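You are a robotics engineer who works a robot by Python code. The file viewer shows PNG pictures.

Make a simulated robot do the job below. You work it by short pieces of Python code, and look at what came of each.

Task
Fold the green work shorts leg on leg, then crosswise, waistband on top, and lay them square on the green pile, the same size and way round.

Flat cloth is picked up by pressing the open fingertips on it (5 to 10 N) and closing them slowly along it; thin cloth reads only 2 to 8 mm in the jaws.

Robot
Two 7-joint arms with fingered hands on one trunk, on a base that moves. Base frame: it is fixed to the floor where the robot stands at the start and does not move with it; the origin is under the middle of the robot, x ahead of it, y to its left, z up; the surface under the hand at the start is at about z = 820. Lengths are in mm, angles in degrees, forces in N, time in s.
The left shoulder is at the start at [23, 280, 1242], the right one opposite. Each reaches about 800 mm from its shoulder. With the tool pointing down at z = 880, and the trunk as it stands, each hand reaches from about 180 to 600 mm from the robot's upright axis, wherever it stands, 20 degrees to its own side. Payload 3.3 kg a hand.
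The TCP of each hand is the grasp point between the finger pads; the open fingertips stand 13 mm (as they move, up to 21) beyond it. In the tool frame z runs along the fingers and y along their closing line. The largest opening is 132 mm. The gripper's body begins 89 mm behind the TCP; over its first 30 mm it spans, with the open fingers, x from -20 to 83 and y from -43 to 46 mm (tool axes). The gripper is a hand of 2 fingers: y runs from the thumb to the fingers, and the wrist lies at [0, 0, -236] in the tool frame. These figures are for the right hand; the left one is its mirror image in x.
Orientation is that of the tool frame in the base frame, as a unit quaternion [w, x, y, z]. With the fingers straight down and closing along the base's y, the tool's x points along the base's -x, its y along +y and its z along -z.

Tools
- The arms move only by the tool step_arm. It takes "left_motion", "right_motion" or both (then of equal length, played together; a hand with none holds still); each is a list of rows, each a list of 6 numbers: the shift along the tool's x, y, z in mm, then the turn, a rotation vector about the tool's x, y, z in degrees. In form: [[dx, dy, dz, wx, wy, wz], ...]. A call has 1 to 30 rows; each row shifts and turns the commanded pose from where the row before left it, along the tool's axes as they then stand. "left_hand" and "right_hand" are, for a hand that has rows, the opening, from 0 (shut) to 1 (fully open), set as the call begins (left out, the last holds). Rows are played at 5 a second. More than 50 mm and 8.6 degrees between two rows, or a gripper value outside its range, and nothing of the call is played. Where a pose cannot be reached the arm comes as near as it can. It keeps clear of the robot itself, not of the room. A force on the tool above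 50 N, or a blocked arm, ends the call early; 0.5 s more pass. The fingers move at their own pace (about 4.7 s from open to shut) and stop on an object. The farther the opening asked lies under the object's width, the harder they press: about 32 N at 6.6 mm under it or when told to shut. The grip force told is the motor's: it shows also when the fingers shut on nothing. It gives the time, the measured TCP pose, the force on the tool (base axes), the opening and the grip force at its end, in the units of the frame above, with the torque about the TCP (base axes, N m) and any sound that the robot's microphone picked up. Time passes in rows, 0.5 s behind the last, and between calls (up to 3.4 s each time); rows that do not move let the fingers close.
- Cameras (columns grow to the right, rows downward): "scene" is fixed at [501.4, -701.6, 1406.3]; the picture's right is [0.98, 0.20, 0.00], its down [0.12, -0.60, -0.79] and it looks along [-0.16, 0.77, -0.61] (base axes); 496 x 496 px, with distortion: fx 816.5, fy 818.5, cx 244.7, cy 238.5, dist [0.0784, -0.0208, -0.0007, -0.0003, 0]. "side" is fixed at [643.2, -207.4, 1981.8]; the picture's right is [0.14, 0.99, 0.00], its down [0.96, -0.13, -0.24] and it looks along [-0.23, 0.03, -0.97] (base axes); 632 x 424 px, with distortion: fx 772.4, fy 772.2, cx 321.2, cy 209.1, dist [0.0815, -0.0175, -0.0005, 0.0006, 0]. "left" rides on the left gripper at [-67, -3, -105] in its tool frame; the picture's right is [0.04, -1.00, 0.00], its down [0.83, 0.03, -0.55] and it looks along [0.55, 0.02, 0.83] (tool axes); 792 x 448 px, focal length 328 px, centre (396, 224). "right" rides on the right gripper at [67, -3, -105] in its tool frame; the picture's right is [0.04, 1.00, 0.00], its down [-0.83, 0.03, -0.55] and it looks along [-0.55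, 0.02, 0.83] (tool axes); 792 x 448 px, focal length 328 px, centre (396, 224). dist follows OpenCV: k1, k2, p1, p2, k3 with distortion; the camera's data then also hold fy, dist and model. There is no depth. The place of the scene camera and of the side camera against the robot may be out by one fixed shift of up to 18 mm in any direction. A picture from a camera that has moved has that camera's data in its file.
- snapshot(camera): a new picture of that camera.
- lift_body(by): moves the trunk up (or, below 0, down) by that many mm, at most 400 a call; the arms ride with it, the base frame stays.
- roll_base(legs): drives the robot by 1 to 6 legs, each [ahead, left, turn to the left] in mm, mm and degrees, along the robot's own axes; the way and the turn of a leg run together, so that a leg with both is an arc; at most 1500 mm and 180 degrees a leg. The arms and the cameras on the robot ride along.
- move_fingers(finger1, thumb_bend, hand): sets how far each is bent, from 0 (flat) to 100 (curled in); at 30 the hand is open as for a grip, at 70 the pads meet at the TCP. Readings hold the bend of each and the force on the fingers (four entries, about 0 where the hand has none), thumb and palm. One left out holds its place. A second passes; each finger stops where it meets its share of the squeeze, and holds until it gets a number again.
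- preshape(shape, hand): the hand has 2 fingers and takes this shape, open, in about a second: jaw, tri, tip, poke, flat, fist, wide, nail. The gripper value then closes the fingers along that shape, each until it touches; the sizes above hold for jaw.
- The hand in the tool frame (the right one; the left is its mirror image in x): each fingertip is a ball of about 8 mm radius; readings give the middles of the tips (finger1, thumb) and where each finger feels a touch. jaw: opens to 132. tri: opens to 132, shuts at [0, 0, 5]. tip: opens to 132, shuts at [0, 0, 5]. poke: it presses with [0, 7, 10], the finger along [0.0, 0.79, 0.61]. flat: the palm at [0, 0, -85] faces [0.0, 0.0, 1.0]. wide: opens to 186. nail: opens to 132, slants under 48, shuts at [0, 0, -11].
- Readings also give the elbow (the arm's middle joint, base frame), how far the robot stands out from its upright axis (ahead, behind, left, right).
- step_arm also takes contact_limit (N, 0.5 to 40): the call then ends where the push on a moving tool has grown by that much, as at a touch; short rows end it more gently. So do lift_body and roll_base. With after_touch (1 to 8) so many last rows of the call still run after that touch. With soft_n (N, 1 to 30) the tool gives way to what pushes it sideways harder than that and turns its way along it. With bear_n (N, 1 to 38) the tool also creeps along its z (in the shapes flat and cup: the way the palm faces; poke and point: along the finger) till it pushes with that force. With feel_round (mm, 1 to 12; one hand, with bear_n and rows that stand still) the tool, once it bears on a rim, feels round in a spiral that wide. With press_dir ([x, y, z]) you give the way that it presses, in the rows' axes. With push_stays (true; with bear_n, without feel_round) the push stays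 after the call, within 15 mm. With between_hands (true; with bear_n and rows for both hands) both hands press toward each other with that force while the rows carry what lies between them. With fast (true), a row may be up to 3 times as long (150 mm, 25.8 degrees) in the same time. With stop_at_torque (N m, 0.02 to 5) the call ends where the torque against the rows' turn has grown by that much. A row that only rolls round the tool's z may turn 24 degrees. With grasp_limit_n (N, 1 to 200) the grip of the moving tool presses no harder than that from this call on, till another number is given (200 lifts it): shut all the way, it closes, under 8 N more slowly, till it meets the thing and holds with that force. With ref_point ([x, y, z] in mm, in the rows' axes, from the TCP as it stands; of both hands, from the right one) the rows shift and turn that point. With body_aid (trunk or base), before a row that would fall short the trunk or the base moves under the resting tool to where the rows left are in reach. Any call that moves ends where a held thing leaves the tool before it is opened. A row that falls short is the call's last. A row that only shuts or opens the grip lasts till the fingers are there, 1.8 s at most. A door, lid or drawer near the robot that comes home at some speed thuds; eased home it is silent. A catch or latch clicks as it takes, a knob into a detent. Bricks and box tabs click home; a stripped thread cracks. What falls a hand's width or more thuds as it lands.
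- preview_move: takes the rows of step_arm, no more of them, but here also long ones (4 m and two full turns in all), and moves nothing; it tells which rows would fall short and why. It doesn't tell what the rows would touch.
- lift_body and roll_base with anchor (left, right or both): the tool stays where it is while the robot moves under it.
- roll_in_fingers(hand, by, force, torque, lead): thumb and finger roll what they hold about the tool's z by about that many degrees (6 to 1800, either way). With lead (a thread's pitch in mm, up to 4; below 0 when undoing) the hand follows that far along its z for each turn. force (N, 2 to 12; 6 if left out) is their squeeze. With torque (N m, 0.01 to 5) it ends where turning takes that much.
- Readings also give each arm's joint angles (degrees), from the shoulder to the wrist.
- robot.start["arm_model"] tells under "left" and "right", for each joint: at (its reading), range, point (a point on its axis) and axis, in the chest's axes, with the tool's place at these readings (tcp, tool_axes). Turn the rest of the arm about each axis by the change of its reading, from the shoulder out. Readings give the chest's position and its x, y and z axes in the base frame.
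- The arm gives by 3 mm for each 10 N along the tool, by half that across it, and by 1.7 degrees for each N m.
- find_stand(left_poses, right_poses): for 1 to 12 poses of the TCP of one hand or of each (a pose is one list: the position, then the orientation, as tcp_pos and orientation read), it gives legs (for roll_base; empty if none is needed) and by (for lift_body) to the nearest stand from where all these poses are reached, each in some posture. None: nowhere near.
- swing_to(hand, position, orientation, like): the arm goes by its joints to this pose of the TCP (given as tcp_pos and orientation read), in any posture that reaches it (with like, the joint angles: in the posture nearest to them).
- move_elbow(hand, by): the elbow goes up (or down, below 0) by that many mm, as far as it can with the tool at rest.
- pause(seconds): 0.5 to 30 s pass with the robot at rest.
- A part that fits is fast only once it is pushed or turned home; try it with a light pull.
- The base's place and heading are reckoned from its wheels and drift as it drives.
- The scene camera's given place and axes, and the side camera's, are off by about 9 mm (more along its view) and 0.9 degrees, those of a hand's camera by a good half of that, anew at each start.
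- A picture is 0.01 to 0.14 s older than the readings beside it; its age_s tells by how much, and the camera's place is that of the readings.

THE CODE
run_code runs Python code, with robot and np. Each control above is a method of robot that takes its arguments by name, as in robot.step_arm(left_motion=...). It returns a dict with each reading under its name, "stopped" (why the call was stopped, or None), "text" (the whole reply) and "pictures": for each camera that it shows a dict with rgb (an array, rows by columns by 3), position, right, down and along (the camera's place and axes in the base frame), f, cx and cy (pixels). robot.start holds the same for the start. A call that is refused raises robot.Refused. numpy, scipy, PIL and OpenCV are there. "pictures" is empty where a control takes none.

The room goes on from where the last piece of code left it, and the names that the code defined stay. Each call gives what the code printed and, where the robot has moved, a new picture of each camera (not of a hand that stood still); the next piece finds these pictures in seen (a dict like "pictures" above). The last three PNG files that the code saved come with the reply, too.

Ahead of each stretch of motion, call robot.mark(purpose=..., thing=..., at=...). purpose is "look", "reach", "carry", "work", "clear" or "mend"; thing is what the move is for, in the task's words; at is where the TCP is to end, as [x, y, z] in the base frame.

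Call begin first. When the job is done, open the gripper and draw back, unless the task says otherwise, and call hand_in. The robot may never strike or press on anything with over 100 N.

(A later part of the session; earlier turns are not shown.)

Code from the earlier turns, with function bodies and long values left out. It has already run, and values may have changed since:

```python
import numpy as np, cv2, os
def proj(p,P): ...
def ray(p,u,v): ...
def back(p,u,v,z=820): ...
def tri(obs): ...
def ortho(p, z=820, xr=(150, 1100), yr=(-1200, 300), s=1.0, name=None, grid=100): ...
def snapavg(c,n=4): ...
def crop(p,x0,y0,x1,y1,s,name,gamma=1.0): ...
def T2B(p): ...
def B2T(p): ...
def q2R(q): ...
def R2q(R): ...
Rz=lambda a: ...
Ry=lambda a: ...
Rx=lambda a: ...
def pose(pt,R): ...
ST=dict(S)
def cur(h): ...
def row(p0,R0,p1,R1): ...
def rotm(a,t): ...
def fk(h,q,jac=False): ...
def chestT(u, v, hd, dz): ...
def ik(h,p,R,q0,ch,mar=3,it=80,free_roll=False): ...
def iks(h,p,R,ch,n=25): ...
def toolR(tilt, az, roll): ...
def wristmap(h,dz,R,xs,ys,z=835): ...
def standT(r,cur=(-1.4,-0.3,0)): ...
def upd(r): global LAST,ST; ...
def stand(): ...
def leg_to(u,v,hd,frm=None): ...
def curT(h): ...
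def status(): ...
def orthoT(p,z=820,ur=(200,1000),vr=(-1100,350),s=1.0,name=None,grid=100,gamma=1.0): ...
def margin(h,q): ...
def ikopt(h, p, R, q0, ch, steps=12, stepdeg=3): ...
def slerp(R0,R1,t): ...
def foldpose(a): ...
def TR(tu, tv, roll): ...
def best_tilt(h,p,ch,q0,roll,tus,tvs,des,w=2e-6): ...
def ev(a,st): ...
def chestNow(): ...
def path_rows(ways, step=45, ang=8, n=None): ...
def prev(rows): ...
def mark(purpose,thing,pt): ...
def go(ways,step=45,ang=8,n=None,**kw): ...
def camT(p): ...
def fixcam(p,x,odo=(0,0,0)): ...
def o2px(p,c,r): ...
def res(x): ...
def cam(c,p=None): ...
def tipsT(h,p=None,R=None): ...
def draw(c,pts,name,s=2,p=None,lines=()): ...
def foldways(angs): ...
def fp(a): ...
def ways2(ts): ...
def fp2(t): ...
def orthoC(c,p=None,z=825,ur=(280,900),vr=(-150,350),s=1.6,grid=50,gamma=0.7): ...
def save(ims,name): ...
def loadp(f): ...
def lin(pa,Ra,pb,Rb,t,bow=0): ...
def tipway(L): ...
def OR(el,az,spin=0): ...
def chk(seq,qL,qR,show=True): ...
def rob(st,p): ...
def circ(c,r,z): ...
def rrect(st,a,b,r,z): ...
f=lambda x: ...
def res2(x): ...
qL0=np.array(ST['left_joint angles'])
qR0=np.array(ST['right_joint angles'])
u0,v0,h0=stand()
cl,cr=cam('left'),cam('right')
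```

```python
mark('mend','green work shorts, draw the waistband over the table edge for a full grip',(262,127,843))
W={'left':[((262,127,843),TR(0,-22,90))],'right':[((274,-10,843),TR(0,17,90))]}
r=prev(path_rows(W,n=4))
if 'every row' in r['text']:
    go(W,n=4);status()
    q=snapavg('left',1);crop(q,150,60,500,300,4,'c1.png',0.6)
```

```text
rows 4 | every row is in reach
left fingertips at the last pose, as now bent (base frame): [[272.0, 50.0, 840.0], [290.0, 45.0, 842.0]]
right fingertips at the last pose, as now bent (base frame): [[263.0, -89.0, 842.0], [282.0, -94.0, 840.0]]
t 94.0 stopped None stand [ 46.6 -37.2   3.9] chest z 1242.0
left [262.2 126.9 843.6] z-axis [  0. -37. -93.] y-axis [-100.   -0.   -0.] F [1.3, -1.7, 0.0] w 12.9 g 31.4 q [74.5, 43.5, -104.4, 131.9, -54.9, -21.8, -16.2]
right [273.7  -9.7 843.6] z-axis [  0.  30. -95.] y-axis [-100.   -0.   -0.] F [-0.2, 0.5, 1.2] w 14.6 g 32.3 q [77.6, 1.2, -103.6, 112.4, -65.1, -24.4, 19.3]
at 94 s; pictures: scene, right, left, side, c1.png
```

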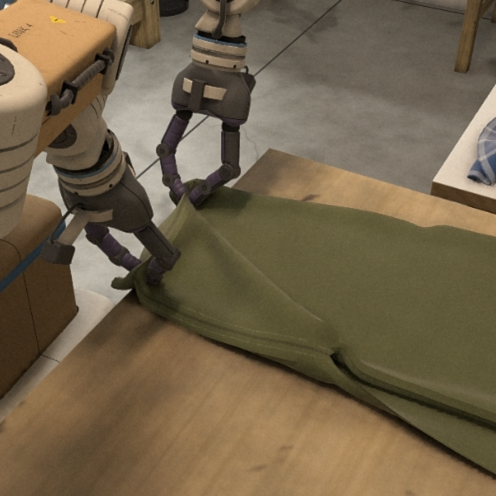

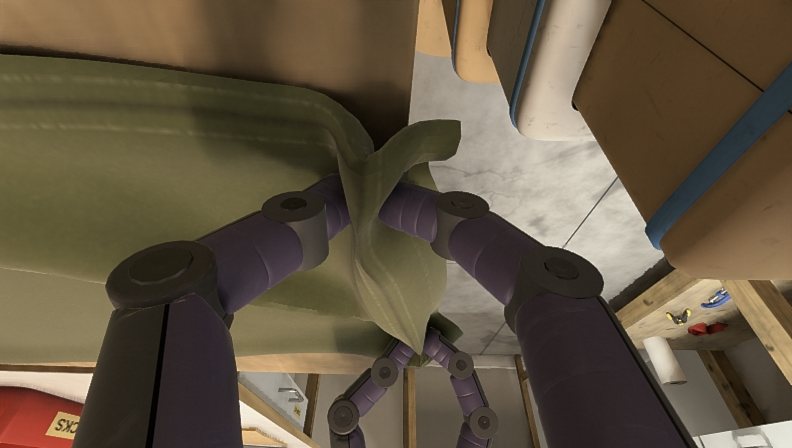

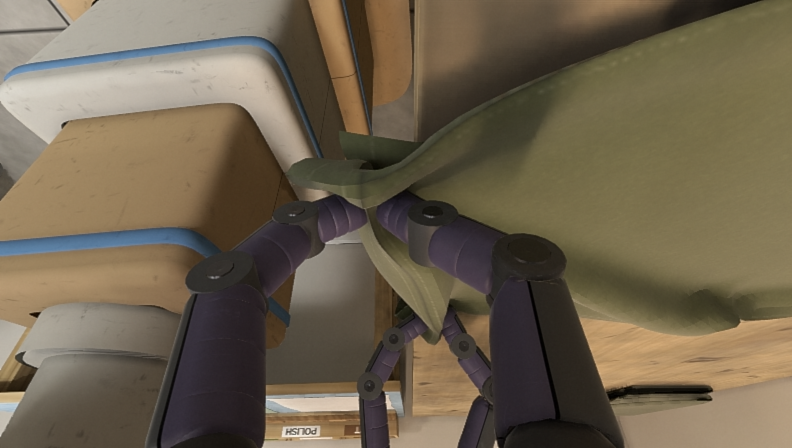

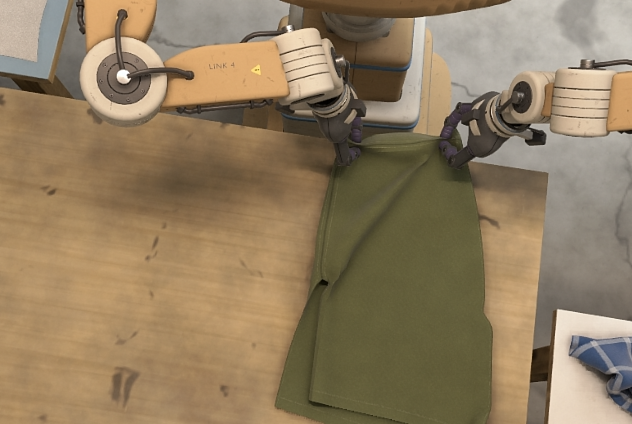

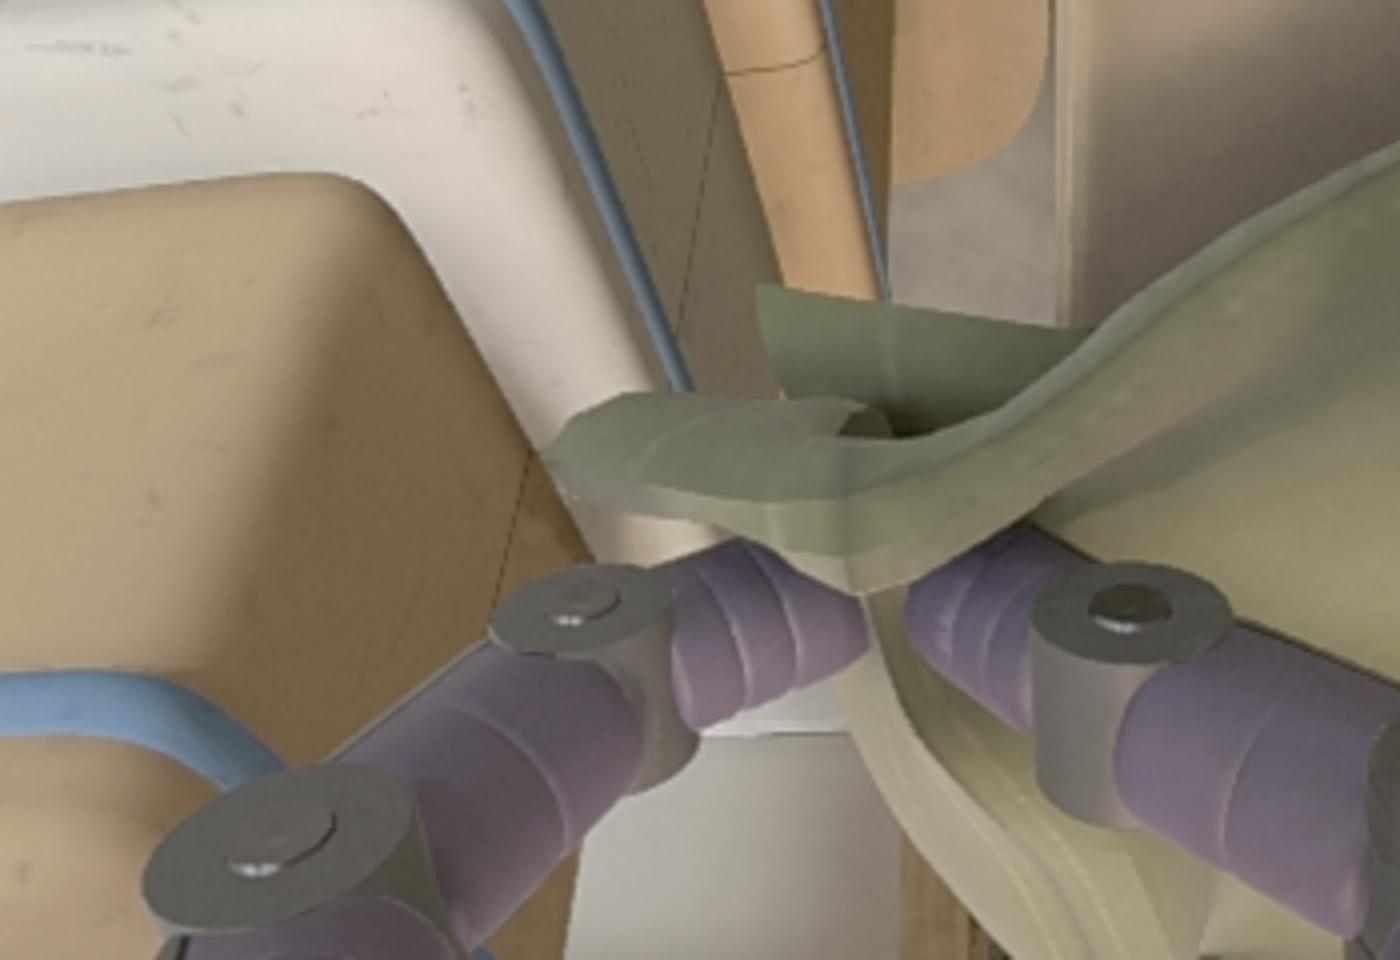

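```python
mark('mend','green work shorts, even up the waistband corners',(303,124,843))
go({'left':[((280,126,852),TR(0,-22,90)),((303,124,843),TR(0,-22,90))],'right':[((274,-10,843),TR(0,17,90)),((274,-10,843),TR(0,17,90))]},n=3)
pl_,Rl_=curT('left');pr_,Rr_=curT('right')
mark('clear','green work shorts, let go of the waistband',pl_+[-5,10,60])
go({'left':[(pl_,Rl_),(pl_+[-5,14,60],Rl_)],'right':[(pr_,Rr_),(pr_+[0,-14,60],Rr_)]},n=[6,5],left_hand=0.42,right_hand=0.42);status()
```

```text
t 98.8 stopped None stand [ 46.6 -37.2   3.9] chest z 1242.2
left [297.4 138.3 902.7] z-axis [ -0. -37. -93.] y-axis [-100.    1.   -0.] F [0.3, -0.3, 0.1] w 56.3 g 0.1 q [84.9, 45.6, -98.2, 132.4, -61.6, -7.9, -11.7]
right [274.3 -23.7 902.4] z-axis [  0.  29. -96.] y-axis [-100.   -0.   -0.] F [-0.1, -0.2, -0.1] w 55.7 g 0.1 q [87.4, 2.7, -98.6, 121.9, -69.7, -16.5, 29.8]
at 99 s; pictures: scene, right, left, side
```

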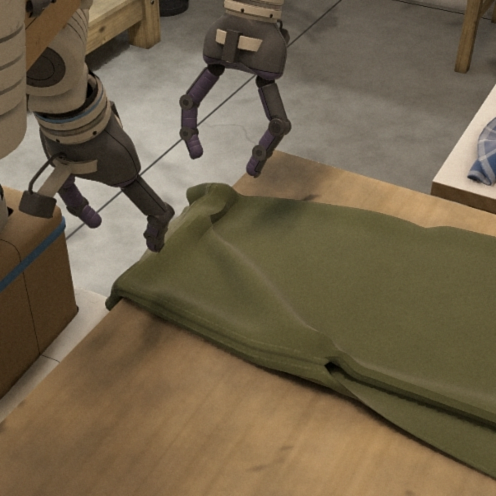

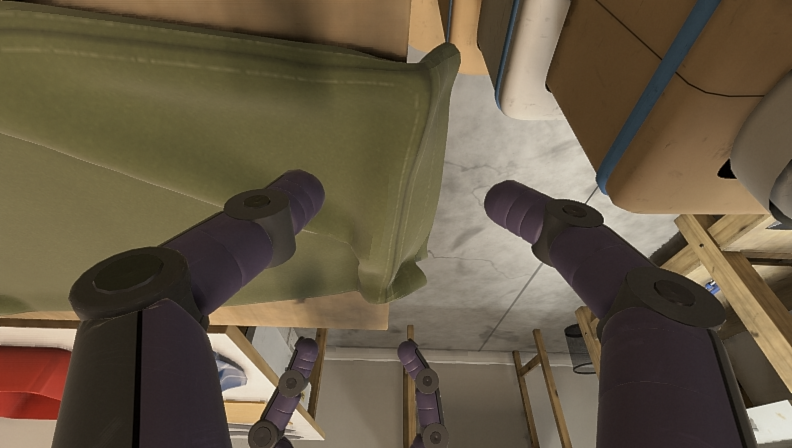

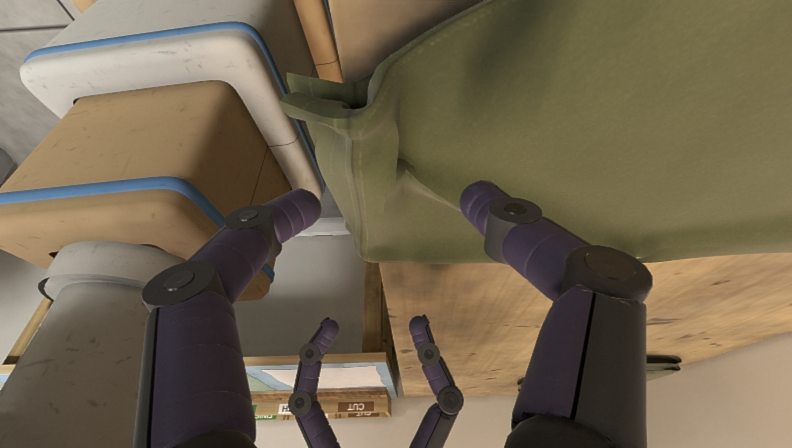

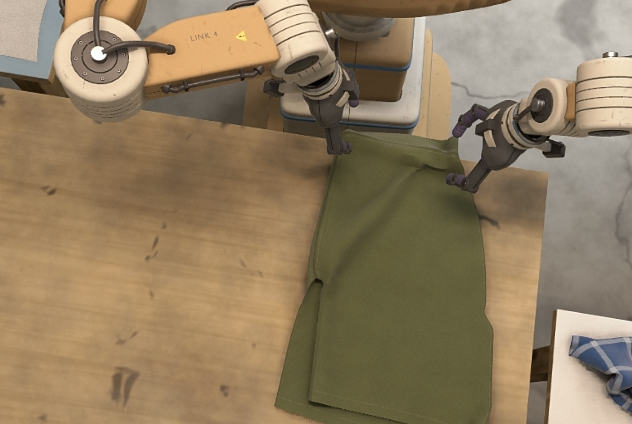

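```python
ql=snapavg('left');qr=snapavg('right');qc=snapavg('scene');qs=snapavg('side')
crop(ql,260,40,440,280,5,'c1.png',0.55);crop(qr,330,20,490,320,4,'c2.png',0.6);crop(qc,90,170,270,330,6,'c3.png',0.7)
```

```text
at 99 s; pictures: c1.png, c2.png, c3.png
```

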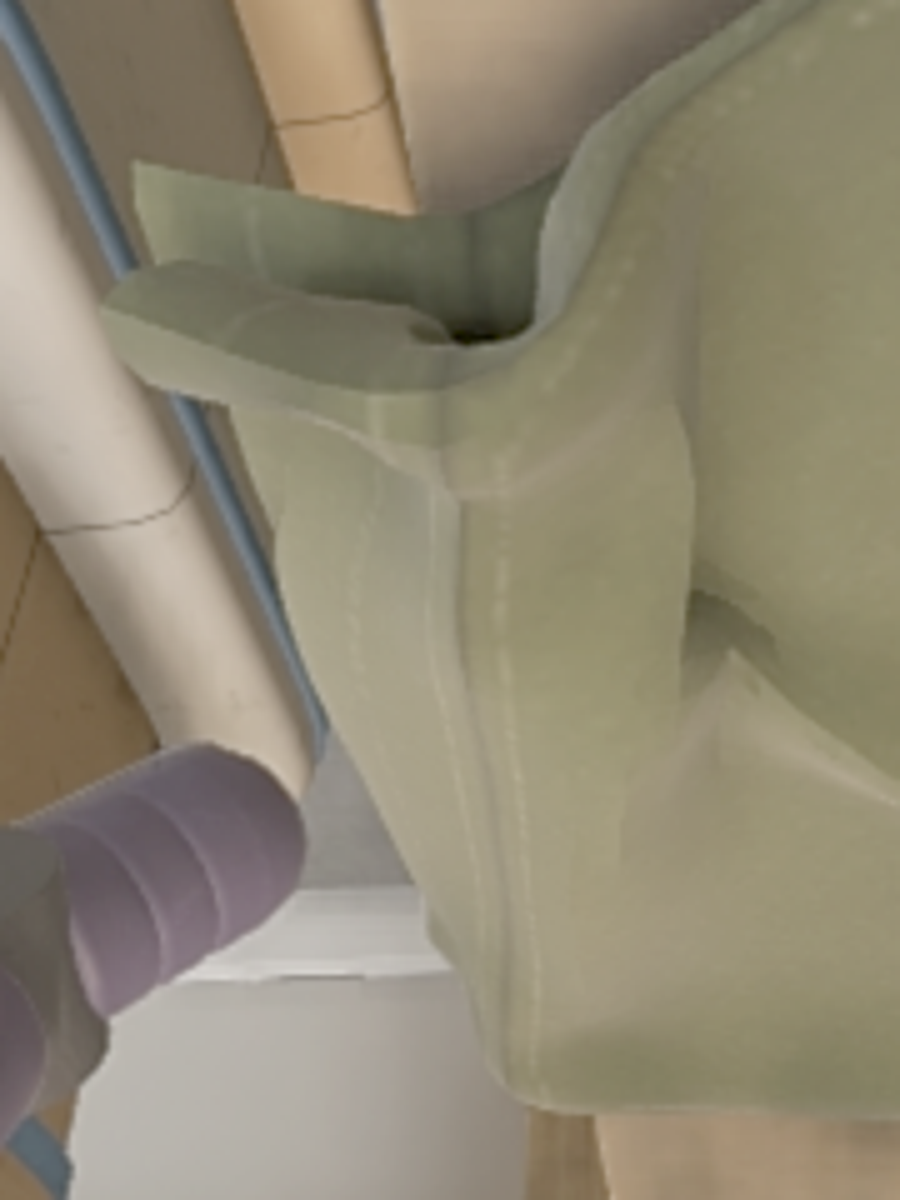

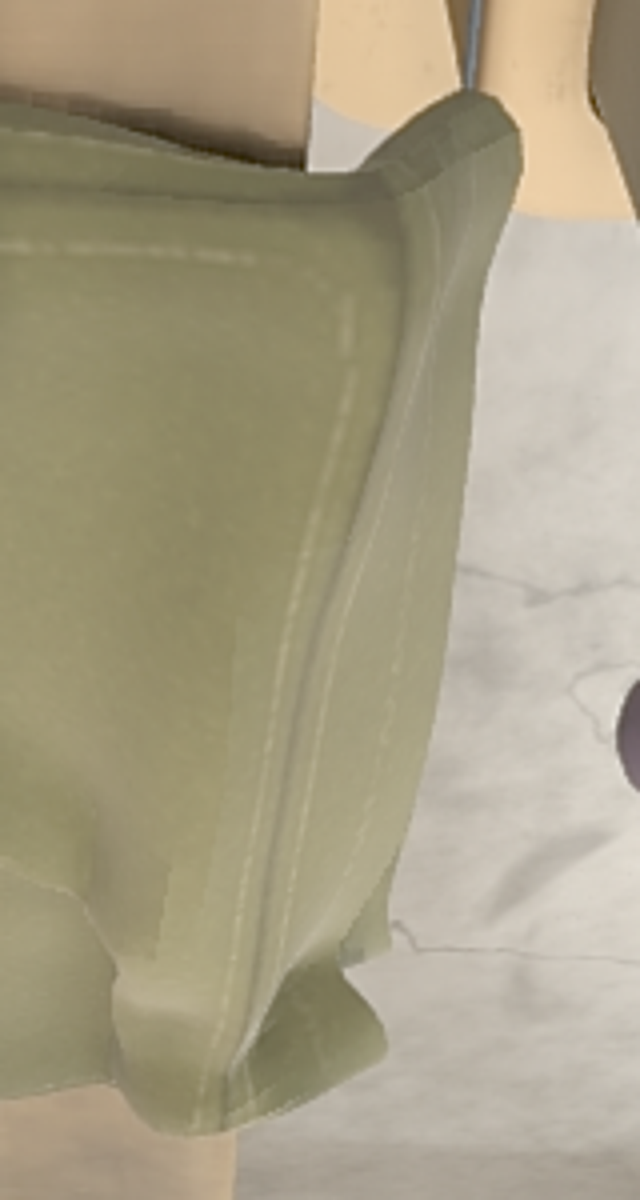

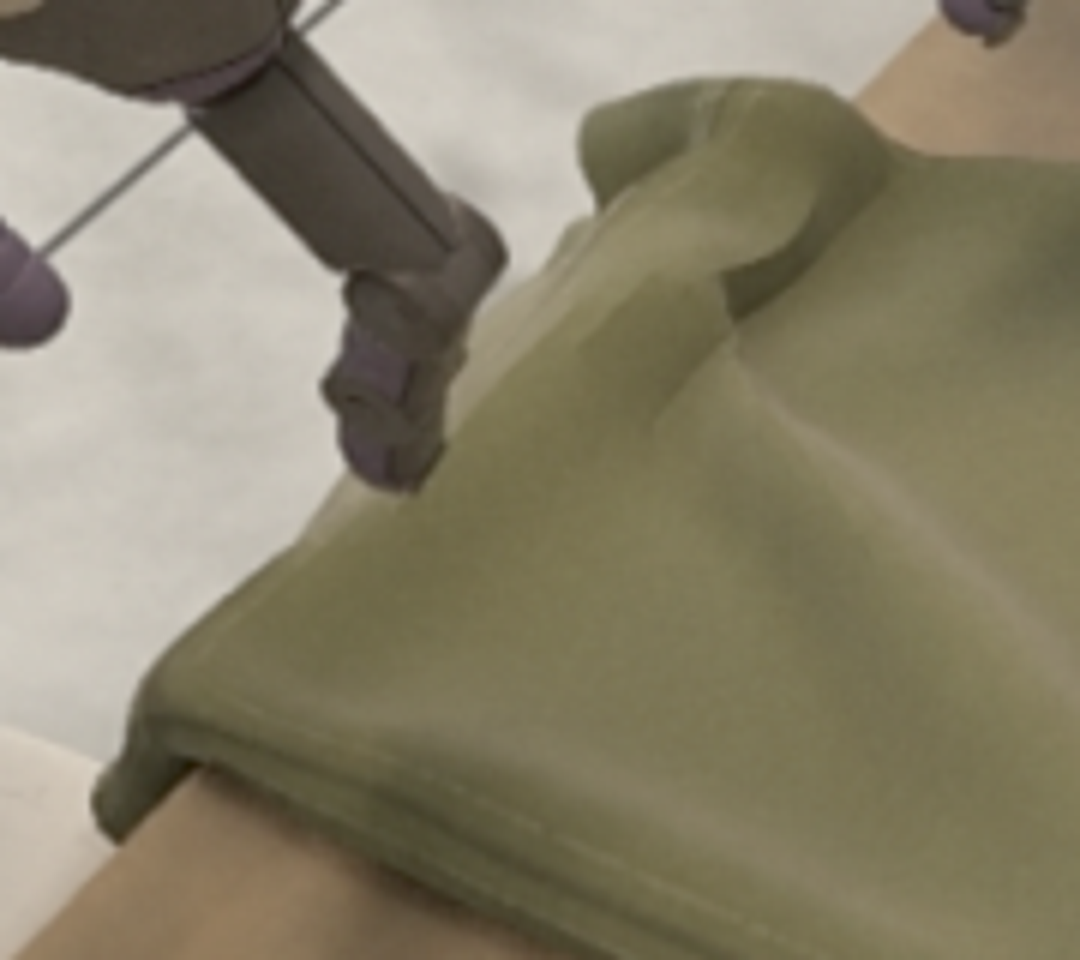

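```python
cl,cr=cam('left',ql),cam('right',qr)
print('low corner',tri([(cl,286.5,72),(cr,428,257)]),'top corner',tri([(cl,280,102),(cr,427,283)]))
CL=OR(35,-45);CR=OR(35,-8)
preL=np.array([252,128,832.])-85*CL[:,2];preR=np.array([252,-12,818.])-85*CR[:,2]
mark('reach','green work shorts, clamp both ends of the waistband',preL)
r=upd(robot.roll_base(legs=[leg_to(-220,185,-15)]));status()
W={'left':[(preL,CL)],'right':[(preR,CR)]}
r=prev(path_rows(W,step=25,ang=6))
if 'every row' in r['text']:
    go(W,step=25,ang=6,left_hand=0.5,right_hand=0.5);status()
```

```text
low corner (array([242.2, 143.7, 810.8]), [0.04247537831662883, 0.04247537831660481]) top corner (array([244. , 144.1, 837.8]), [0.24626969872923463, 0.24626969872922783])
t 101.5 stopped None stand [-229.1  184.1  -14.4] chest z 1242.2
left [ 72.7 272.4 902.4] z-axis [-12. -35. -93.] y-axis [-95.  32.   0.] F [0.0, 0.3, -0.1] w 56.3 g 0.1 q [84.8, 45.6, -98.2, 132.4, -61.6, -7.9, -11.7]
right [ -0.6 125.5 902.4] z-axis [  9.  27. -96.] y-axis [-95.  31.  -0.] F [-0.4, 0.0, 0.2] w 55.7 g 0.0 q [87.4, 2.8, -98.6, 122.0, -69.8, -16.6, 29.9]
rows 10 | every row is in reach
left fingertips at the last pose, as now bent (base frame): [[237.0, 126.0, 849.0], [257.0, 89.0, 909.0]]
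right fingertips at the last pose, as now bent (base frame): [[160.0, -48.0, 834.0], [197.0, -66.0, 893.0]]
t 104.6 stopped None stand [-229.   184.1  -14.4] chest z 1242.3
left [203.6 176.7 881. ] z-axis [ 58. -58. -57.] y-axis [-40.  40. -82.] F [0.2, 0.0, 0.1] w 65.5 g 0.1 q [55.1, 40.9, -106.1, 120.3, 20.2, -53.6, -117.2]
right [183.1  -2.8 867. ] z-axis [ 81. -11. -58.] y-axis [-57.   8. -82.] F [-0.8, -0.4, 0.6] w 65.5 g 0.0 q [84.1, -8.1, -130.2, 102.5, -77.0, -66.9, 29.5]
at 105 s; pictures: scene, right, left, side
```

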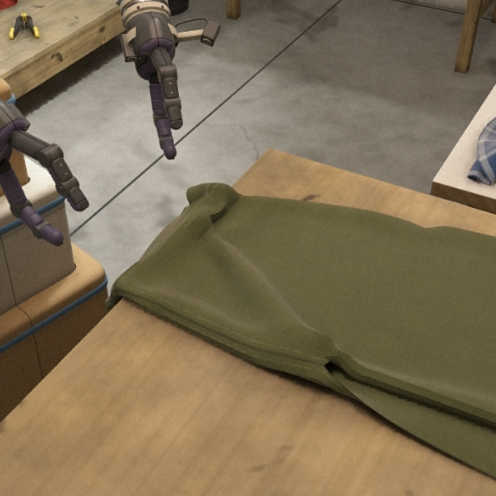

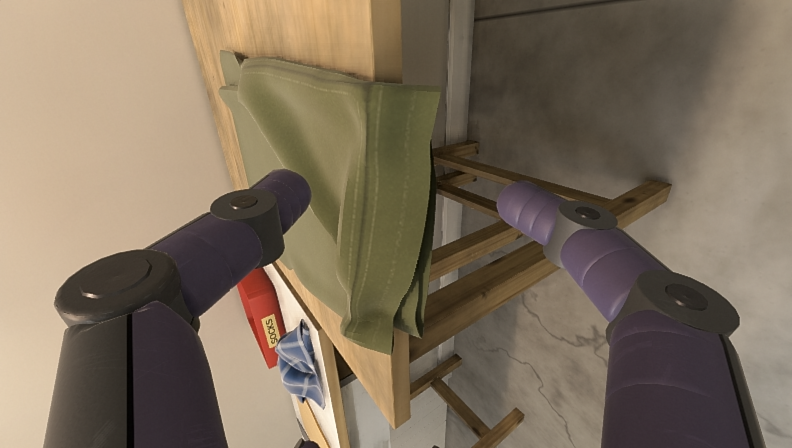

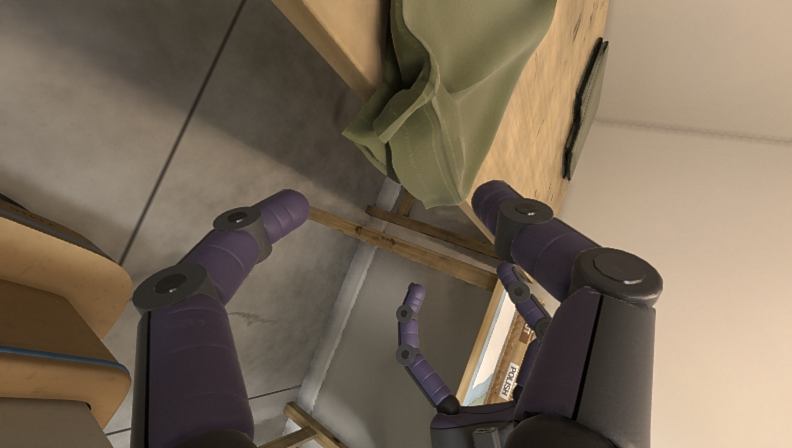

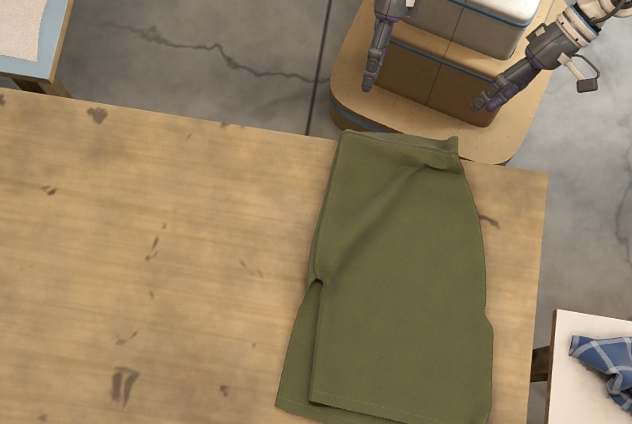

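```python
ql=snapavg('left');qr=snapavg('right');qs=snapavg('side');cl,cr=cam('left',ql),cam('right',qr)
rot=lambda im,k:np.rot90(im,k)
crop(ql,320,0,520,230,5,'c1.png',0.55);crop(qr,320,60,480,370,4,'c2.png',0.6)
st=stand()
for z in(150,200,250):
    print(z,[(Rz(-st[2])@(back(cam('side',qs),*uv,z)+[-9,13,0]-[st[0],st[1],0])).round()[:2] for uv in[(329,85),(335,100),(350,114),(400,135),(490,163),(508,158),(520,135),(542,60),(345,35)]])
crop(qs,310,0,570,190,4,'c3.png',0.7)
```

```text
150 [array([ 200., -243.]), array([ 231., -213.]), array([ 250., -164.]), array([252., -28.]), array([233., 203.]), array([203., 239.]), array([136., 245.]), array([-74., 227.]), array([  58., -259.])]
200 [array([ 219., -235.]), array([ 250., -206.]), array([ 269., -158.]), array([270., -26.]), array([251., 199.]), array([223., 234.]), array([157., 240.]), array([-47., 222.]), array([  81., -251.])]
250 [array([ 239., -227.]), array([ 268., -199.]), array([ 287., -152.]), array([288., -24.]), array([270., 194.]), array([242., 228.]), array([178., 234.]), array([-20., 217.]), array([ 105., -242.])]
at 105 s; pictures: c1.png, c2.png, c3.png
```

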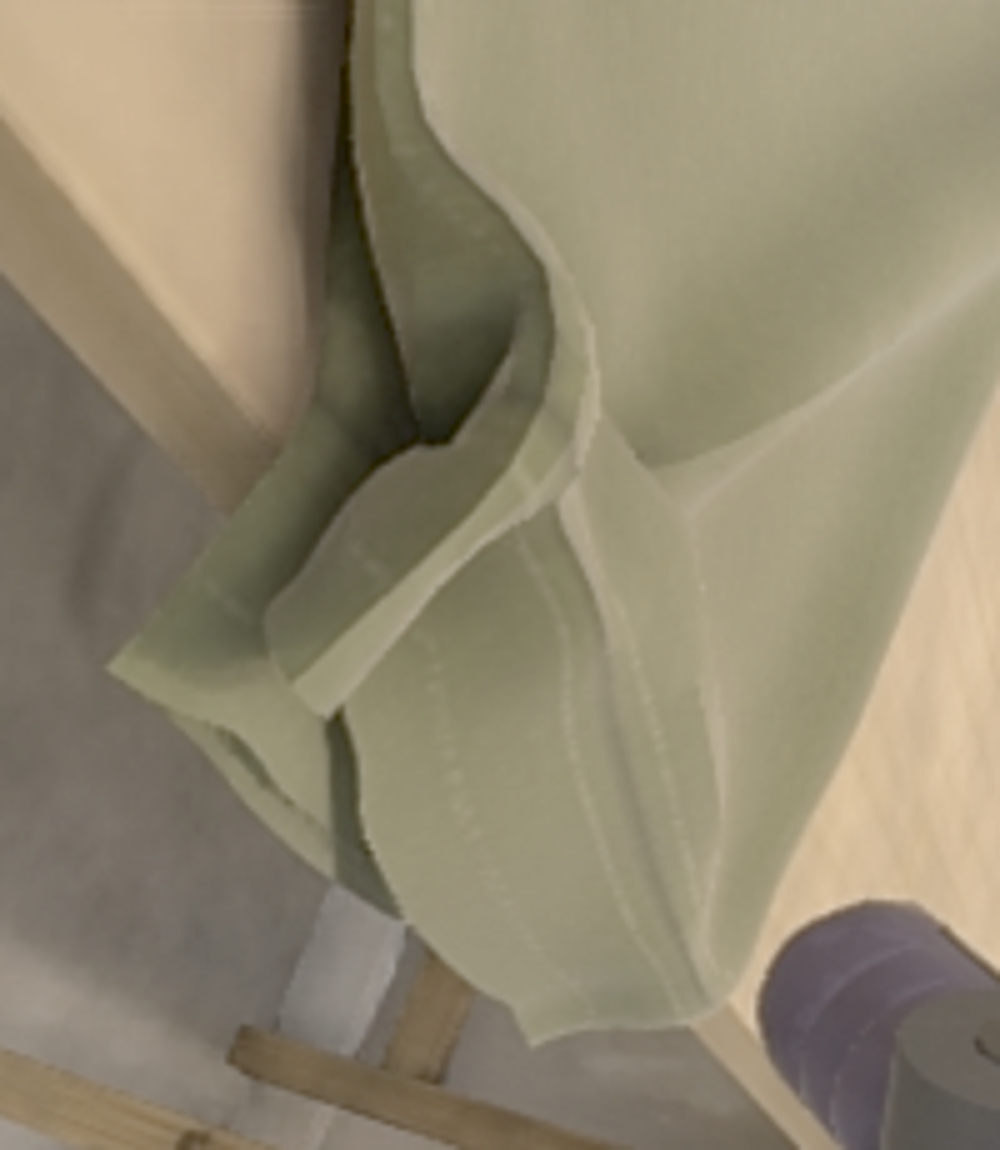

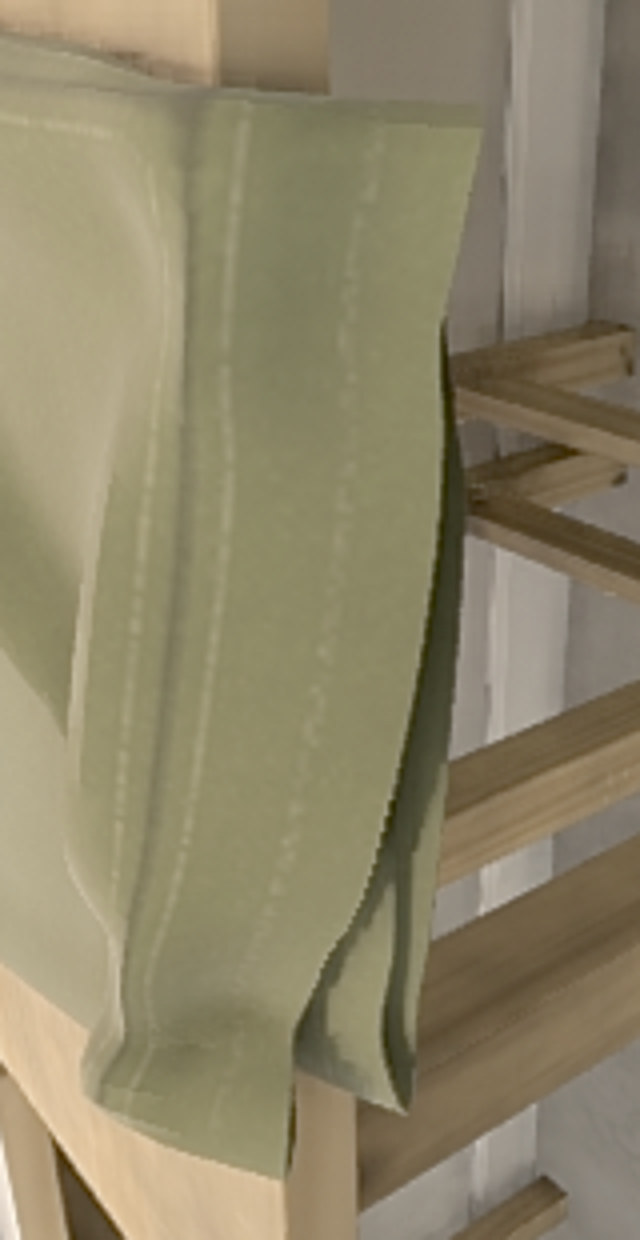

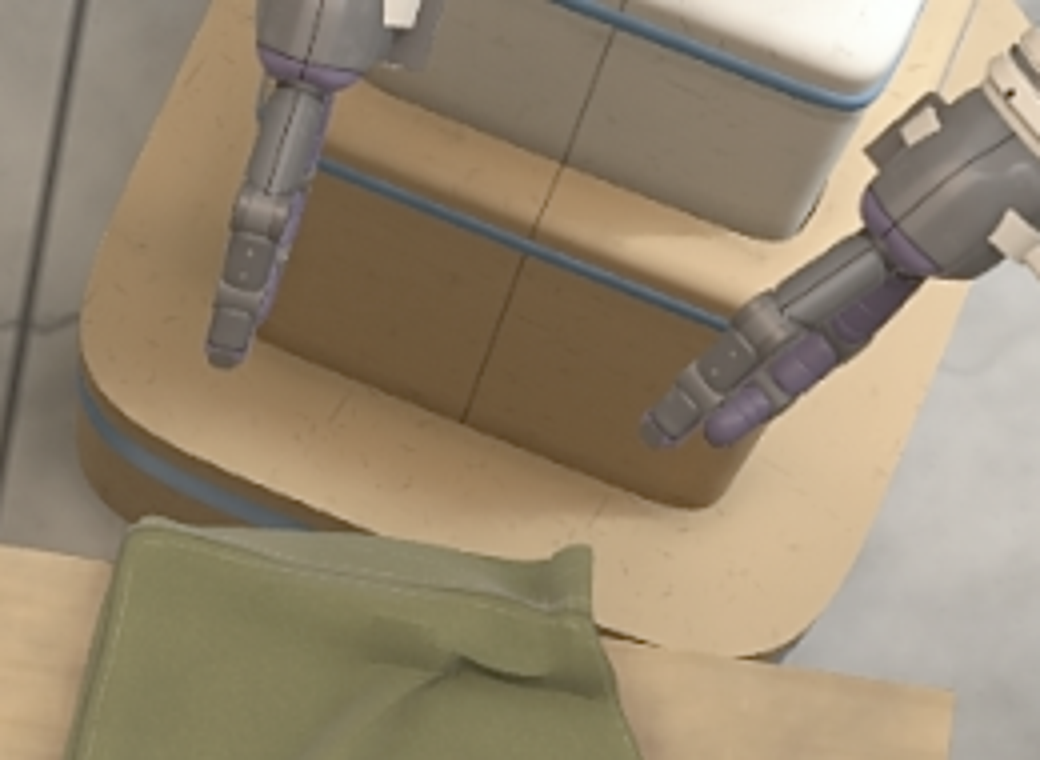

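```python
crop(ql,290,180,530,310,6,'c1.png',0.55)
for n,a,b in[('low corner',(341.5,133.5),(422,338.5)),('top corner',(385,143),(391.5,354)),('spine end',(427,209),(441,86))]:
    print(n,tri([(cl,*a),(cr,*b)]))
print('table corner',back(cr,396,428,821),'edge',back(cr,375,80,821),back(cr,371,0,821),back(cl,381,80,821),back(cl,300,0,821),back(cl,461,205,821))
```

```text
low corner (array([241.8, 145.5, 810.5]), [0.33809362133774545, 0.33809362133771004])
top corner (array([242.2, 142.2, 839.5]), [0.4467751327522693, 0.4467751327522997])
spine end (array([245.2, -32.8, 794.5]), [0.15022392138113114, 0.15022392138084872])
table corner [270.9 288.  821. ] edge [271.3 -36.8 821. ] [270.5 -74.3 821. ] [278.8 144.2 821. ] [270.4 208.3 821. ] [264.3 -54.  821. ]
at 105 s; pictures: c1.png
```

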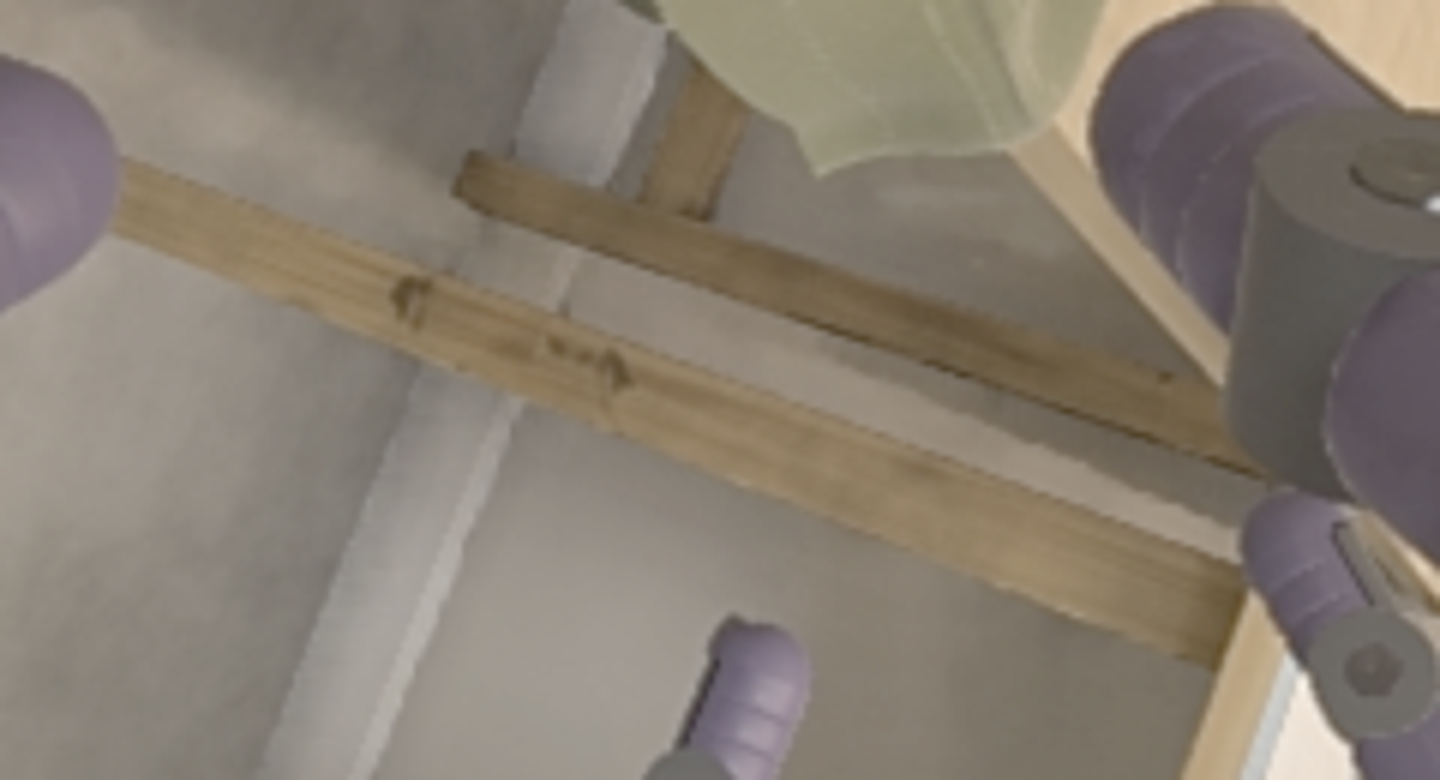

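```python
px=lambda x,y:(290+x/6-0.42,180+y/6-0.42)
print(cl['position'])
for n,pts in[('far face',[(130,157),(700,372),(1240,568)]),('near face',[(115,232),(700,468),(1210,668)])]:
    for p in pts:
        d=ray(cl,*px(*p));c=cl['position'];t=(-550-c[1])/d[1];print(n,(c+t*d).round())
print('slab corner',back(cl,*px(1290,655),820),[back(cl,*px(465,175),0)],[back(cl,*px(265,770),0)])
d=ray(cl,*px(1240,568));print([(c+d*(z-c[2])/d[2]).round() for z in(790,785)])
```

```text
[188.6 285.  947.4]
far face [ 229. -550.  130.]
far face [ 229. -550.  522.]
far face [ 232. -550.  786.]
near face [ 186. -550.  142.]
near face [ 187. -550.  541.]
near face [ 190. -550.  789.]
slab corner [ 206.  -525.1  820. ] [array([  337.6, -1044.2,     0. ])] [array([ -183. , -1105.8,     0. ])]
[array([ 231., -530.,  790.]), array([ 233., -556.,  785.])]
at 105 s; pictures: none, as the robot has not moved
```

```python
L=sorted([f for f in os.listdir('pics') if f.endswith('right.png')],key=lambda f:int(f.split('_')[0]))
for f in L[-12:]:print(f,cam('right',loadp(f))['position'])
prev_r=[f for f in L if abs(cam('right',loadp(f))['position'][0]-274)<8][-1];cp=cam('right',loadp(prev_r));cp['position']=cp['position']+[-3.5,0,0]
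E1=np.array([(460,56),(456,70),(451,90),(448.5,115),(446.5,145),(443,175),(438,205),(432,230),(422,245),(416,256)],float)
E1=np.vstack([np.linspace(E1[i],E1[i+1],15) for i in range(len(E1)-1)])
for uv in[(440,92),(437,110),(434,125),(431,140),(430,180),(427,220),(420,260),(411,285),(402,298)]:
    b=min(((tri([(cr,*uv),(cp,*e)])) for e in E1),key=lambda t:t[1][0]);print(uv,b[0],round(b[1][0],2))
print('slab bottom',[(cr['position']+ray(cr,402,60)*(271-cr['position'][0])/ray(cr,402,60)[0])])
```

```text
225_right.png [283.7 -94.  919.5]
233_right.png [279.6 -93.2 919.8]
236_right.png [ 280.1 -106.6  979.3]
241_right.png [ 280.1 -106.6  979.3]
242_right.png [ 280.1 -106.6  979.3]
243_right.png [ 280.1 -106.6  979.3]
244_right.png [ 280.1 -106.6  979.3]
256_right.png [ 99.7 -48.8 927.4]
261_right.png [ 99.7 -48.8 927.4]
262_right.png [ 99.7 -48.8 927.4]
263_right.png [ 99.7 -48.8 927.4]
264_right.png [ 99.7 -48.8 927.4]
(440, 92) [241.5 -30.3 798.7] 0.05
(437, 110) [242.6 -20.9 799.7] 0.14
(434, 125) [243.4 -13.  800.9] 0.04
(431, 140) [243.2  -4.9 803.2] 0.12
(430, 180) [241.2  18.  805.1] 0.19
(427, 220) [239.9  43.4 808.5] 0.05
(420, 260) [240.   70.7 813.8] 0.33
(411, 285) [242.1  89.6 820.3] 0.06
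(402, 298) [247.3 102.1 824.4] 0.01
slab bottom [array([271. , -46.3, 802. ])]
at 105 s; pictures: none, as the robot has not moved
```

```python
CL=OR(20,-45);CR=OR(15,-8)
pl_,Rl_=curT('left');pr_,Rr_=curT('right')
W={'left':[((208,174,848),slerp(Rl_,CL,0.8)),((228,155,832),CL),((257,125,830),CL)],
   'right':[((200,-4,832),slerp(Rr_,CR,0.8)),((228,-7,819),CR),((261,-11,818),CR)]}
r=prev(path_rows(W,step=12,ang=4))
if 'every row' in r['text']:
    mark('reach','green work shorts, clamp both ends of the waistband',(257,125,830))
    go(W,step=12,ang=4);status()
```

```text
rows 12 | right hand would fall short: row 7, 8, 10, 11, 12 (row 7: joint 3 at its end (1 is at the shoulder); short by 4.0 mm and 0.0 degrees; another posture of the arm reaches the last pose; with body_aid the robot looks for a place from which the rows are in reach)
left fingertips at the last pose, as now bent (base frame): [[277.0, 54.0, 790.0], [290.0, 30.0, 867.0]]
right fingertips at the last pose, as now bent (base frame): [[242.0, -83.0, 777.0], [261.0, -92.0, 856.0]]
at 105 s; pictures: scene, side
```

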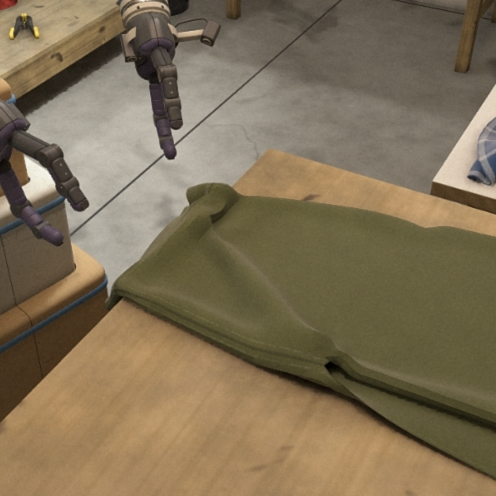

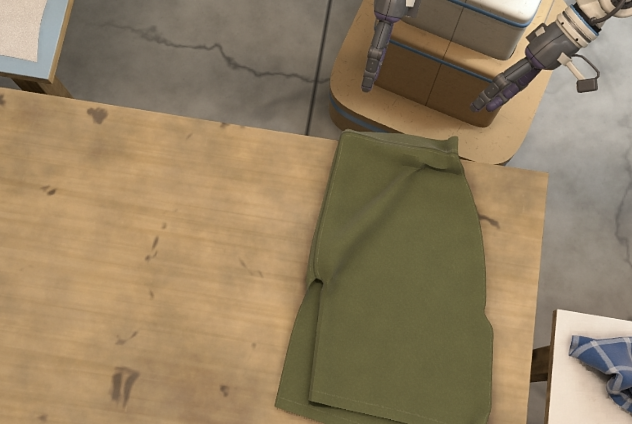

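```python
ch=chestT(*stand(),-50);pr_,Rr_=curT('right');p=pr_-[0,0,50]
q=np.array(ST['right_joint angles']);q,e,a,pts=ik('right',p,Rr_,q,ch,mar=1);nprev=None
for k in range(26):
    n=np.linalg.svd(fk('right',q,True)[3])[2][-1]
    if nprev is None:
        if n[4]<0:n=-n
    elif n@nprev<0:n=-n
    nprev=n;q,e,a,pts=ik('right',p,Rr_,q+8*n,ch,mar=1)
    if k%2==0:print(q.round(),pts[3].round(),round(e))
print(B2T(ST['right_elbow']))
for dz in(0,-50):
    q2,e,a,pts=ikopt('right',(261,-11,818),CR,[55,17,-100,85,10,-60,-95],chestT(*stand(),dz));print(q2.round(),pts[3].round(),e)
```

```text
[  88.  -11. -135.  102.  -72.  -63.   31.] [  15.  -88. 1155.] 0
[  92.  -19. -144.  103.  -68.  -58.   39.] [  15.  -54. 1175.] 0
[  93.  -21. -146.  103.  -67.  -57.   42.] [  13.  -43. 1179.] 0
[  93.  -21. -146.  103.  -67.  -57.   42.] [  13.  -43. 1179.] 0
[  93.  -21. -146.  103.  -67.  -57.   42.] [  13.  -43. 1179.] 0
[  93.  -21. -146.  103.  -67.  -57.   42.] [  13.  -43. 1179.] 0
[  93.  -21. -146.  103.  -67.  -57.   42.] [  13.  -43. 1179.] 0
[  93.  -21. -146.  103.  -67.  -57.   42.] [  13.  -43. 1179.] 0
[  93.  -21. -146.  103.  -67.  -57.   42.] [  13.  -43. 1179.] 0
[  93.  -21. -146.  103.  -67.  -57.   42.] [  13.  -43. 1179.] 0
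[  93.  -21. -146.  103.  -67.  -57.   42.] [  13.  -43. 1179.] 0
[  93.  -21. -146.  103.  -67.  -57.   42.] [  13.  -43. 1179.] 0
[  93.  -21. -146.  103.  -67.  -57.   42.] [  13.  -43. 1179.] 0
[  15.2 -103.  1191. ]
[  41.    4. -113.   59.   58.  -47. -117.] [ -98. -135. 1012.] 0.23032518230543148
[  50.    8. -119.   74.   65.  -57. -123.] [ -73. -160.  991.] 0.001491902453485462
at 105 s; pictures: none, as the robot has not moved
```

```python
def track(h,q,ch,ways,n=6):
    p0,R0=ways[0];out=[]
    for p,R in ways[1:]:
        for i in range(1,n+1):
            q,e,a,pts=ikopt(h,np.array(p0)+(np.array(p)-p0)*i/n,slerp(R0,R,i/n),q,ch,steps=2)
        out.append((round(e),round(margin(h,q).min()),q.round()));p0,R0=np.array(p,float),R
    return out
q0=np.array(ST['right_joint angles'])
for dz in(0,-50):
  ch=chestT(*stand(),dz)
  for el,az in((15,-8),(20,0),(25,0),(25,10),(15,10),(20,20)):
    R=OR(el,az);o=track('right',q0,ch,[(pr_+[0,0,dz],Rr_),((222,-8,822),R),((261,-11,818),R)]);print(dz,el,az,o)
ch=chestT(*stand(),-50);c,C=ch
qa=ik('right',pr_-[0,0,50],Rr_,q0,ch,mar=1)[0];qb=ikopt('right',(200,-3,822),CR,[55,17,-100,85,10,-60,-95],ch)[0];print(qb)
for t in np.linspace(0,1,7):print((C@fk('right',qa+(qb-qa)*t)[0]+c).round())
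```

```text
0 15 -8 [(4, 1, array([  70.,  -12., -146.,   78.,  -37.,  -85.,    0.])), (0, 7, array([  56.,    0., -140.,   63.,   48.,  -66.,  -87.]))]
0 20 0 [(13, 1, array([  78.,   -8., -146.,   88.,  -31.,  -79.,   -7.])), (0, 31, array([  49.,   13., -116.,   72.,   47.,  -46., -110.]))]
0 25 0 [(0, 3, array([  68.,    8., -144.,   87.,   41.,  -67.,  -83.])), (0, 30, array([  54.,   14., -117.,   77.,   37.,  -51., -103.]))]
0 25 10 [(0, 5, array([  67.,   15., -142.,   88.,   45.,  -51.,  -93.])), (0, 33, array([  54.,   20., -114.,   79.,   31.,  -38., -106.]))]
0 15 10 [(36, 1, array([  75.,  -13., -146.,   88.,  -60.,  -87.,   20.])), (0, 15, array([  55.,   13., -132.,   67.,   51.,  -37., -100.]))]
0 20 20 [(0, 8, array([  62.,   20., -139.,   82.,   50.,  -33., -101.])), (0, 36, array([  51.,   23., -111.,   74.,   33.,  -19., -111.]))]
-50 15 -8 [(0, 9, array([  76.,   -7., -138.,   88.,  -51.,  -89.,    7.])), (0, 1, array([  79.,   -9., -146.,   83.,  -25.,  -80.,  -11.]))]
-50 20 0 [(4, 1, array([  85.,   -9., -146.,   97.,  -40.,  -81.,    4.])), (0, 18, array([  64.,   14., -129.,   86.,   47.,  -59., -102.]))]
-50 25 0 [(0, 2, array([  79.,    9., -145.,  100.,   34.,  -73.,  -75.])), (0, 27, array([  63.,   17., -120.,   90.,   33.,  -60., -100.]))]
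-50 25 10 [(0, 4, array([  76.,   17., -143.,  100.,   44.,  -57.,  -93.])), (0, 33, array([  61.,   24., -114.,   92.,   28.,  -45., -105.]))]
-50 15 10 [(25, 1, array([  76.,  -12., -146.,   92.,  -83.,  -95.,   43.])), (0, 10, array([  65.,   15., -137.,   82.,   54.,  -46., -101.]))]
-50 20 20 [(0, 8, array([  70.,   24., -139.,   95.,   49.,  -37., -104.])), (0, 36, array([  58.,   28., -111.,   87.,   30.,  -27., -111.]))]
[  61.3    1.4 -146.    83.6   83.   -76.3 -118.8]
[183.  -3. 817.]
[173.  40. 778.]
[176.  76. 765.]
[188.  92. 771.]
[203.  84. 786.]
[214.  51. 804.]
[213.  -3. 816.]
at 105 s; pictures: none, as the robot has not moved
```

```python
pl_,Rl_=curT('left');pr_,Rr_=curT('right')
def appr(el,az):
    CR=OR(el,az);off=CR@np.array([0,49,5.])
    return {'left':[((208,174,848),slerp(Rl_,CL,0.8)),((228,155,832),CL),((257,125,830),CL)],
   'right':[(np.array((205,-6,800))-off,slerp(Rr_,CR,0.5)),(np.array((230,-9,779))-off,slerp(Rr_,CR,0.8)),(np.array((255,-10,778))-off,CR)]}
for el,az in((25,0),(25,8),(30,0),(30,8),(35,-8),(35,5),(25,18)):
    print(el,az);r=robot.preview_move(**path_rows(appr(el,az),step=12,ang=4));print(r['text'][:200].split('\n')[0])
```

```text
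25 0
every row is in reach
25 8
every row is in reach
30 0
every row is in reach
30 8
every row is in reach
35 -8
every row is in reach
35 5
every row is in reach
25 18
every row is in reach
at 105 s; pictures: scene, side
```

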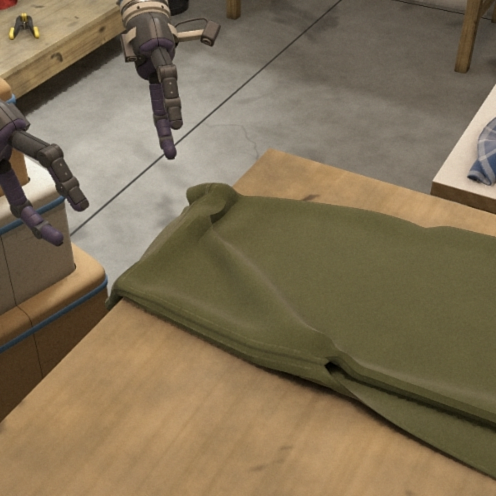

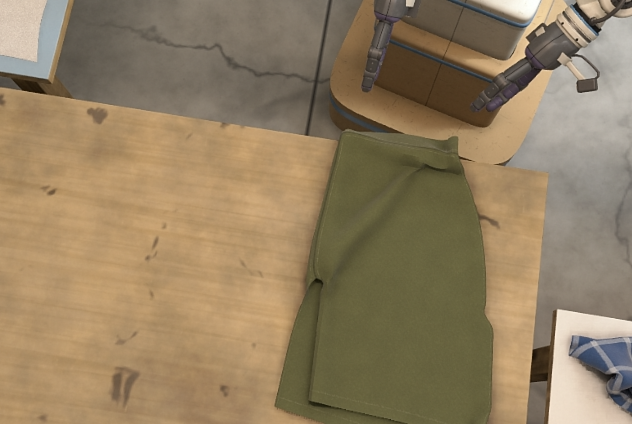

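```python
CR=OR(25,0);A=appr(25,0)
W={h:A[h][:2] for h in A}
mark('reach','green work shorts, clamp both ends of the waistband',(257,125,830))
go(W,step=12,ang=4,right_hand=0.62);status();print(tipsT('left'),tipsT('right'))
```

```text
t 107.0 stopped None stand [-229.   184.1  -14.4] chest z 1242.0
left [227.6 155.1 832.3] z-axis [ 66. -66. -35.] y-axis [-24.  25. -94.] F [0.2, -0.1, -0.2] w 65.5 g 0.1 q [43.5, 31.2, -111.8, 95.7, 47.8, -29.9, -129.5]
right [246.3  -9.1 825.6] z-axis [ 89.  -2. -45.] y-axis [-45.   1. -89.] F [-1.0, -0.3, 0.6] w 80.4 g 0.1 q [77.7, 1.8, -146.4, 87.7, 9.6, -68.4, -47.8]
[array([221.7, 161.6, 792. ]), array([239.9, 142.7, 869.2])] [array([229.7,  -8.2, 780.2]), array([272.8,  -9.8, 867.6])]
at 107 s; pictures: scene, right, left, side
```

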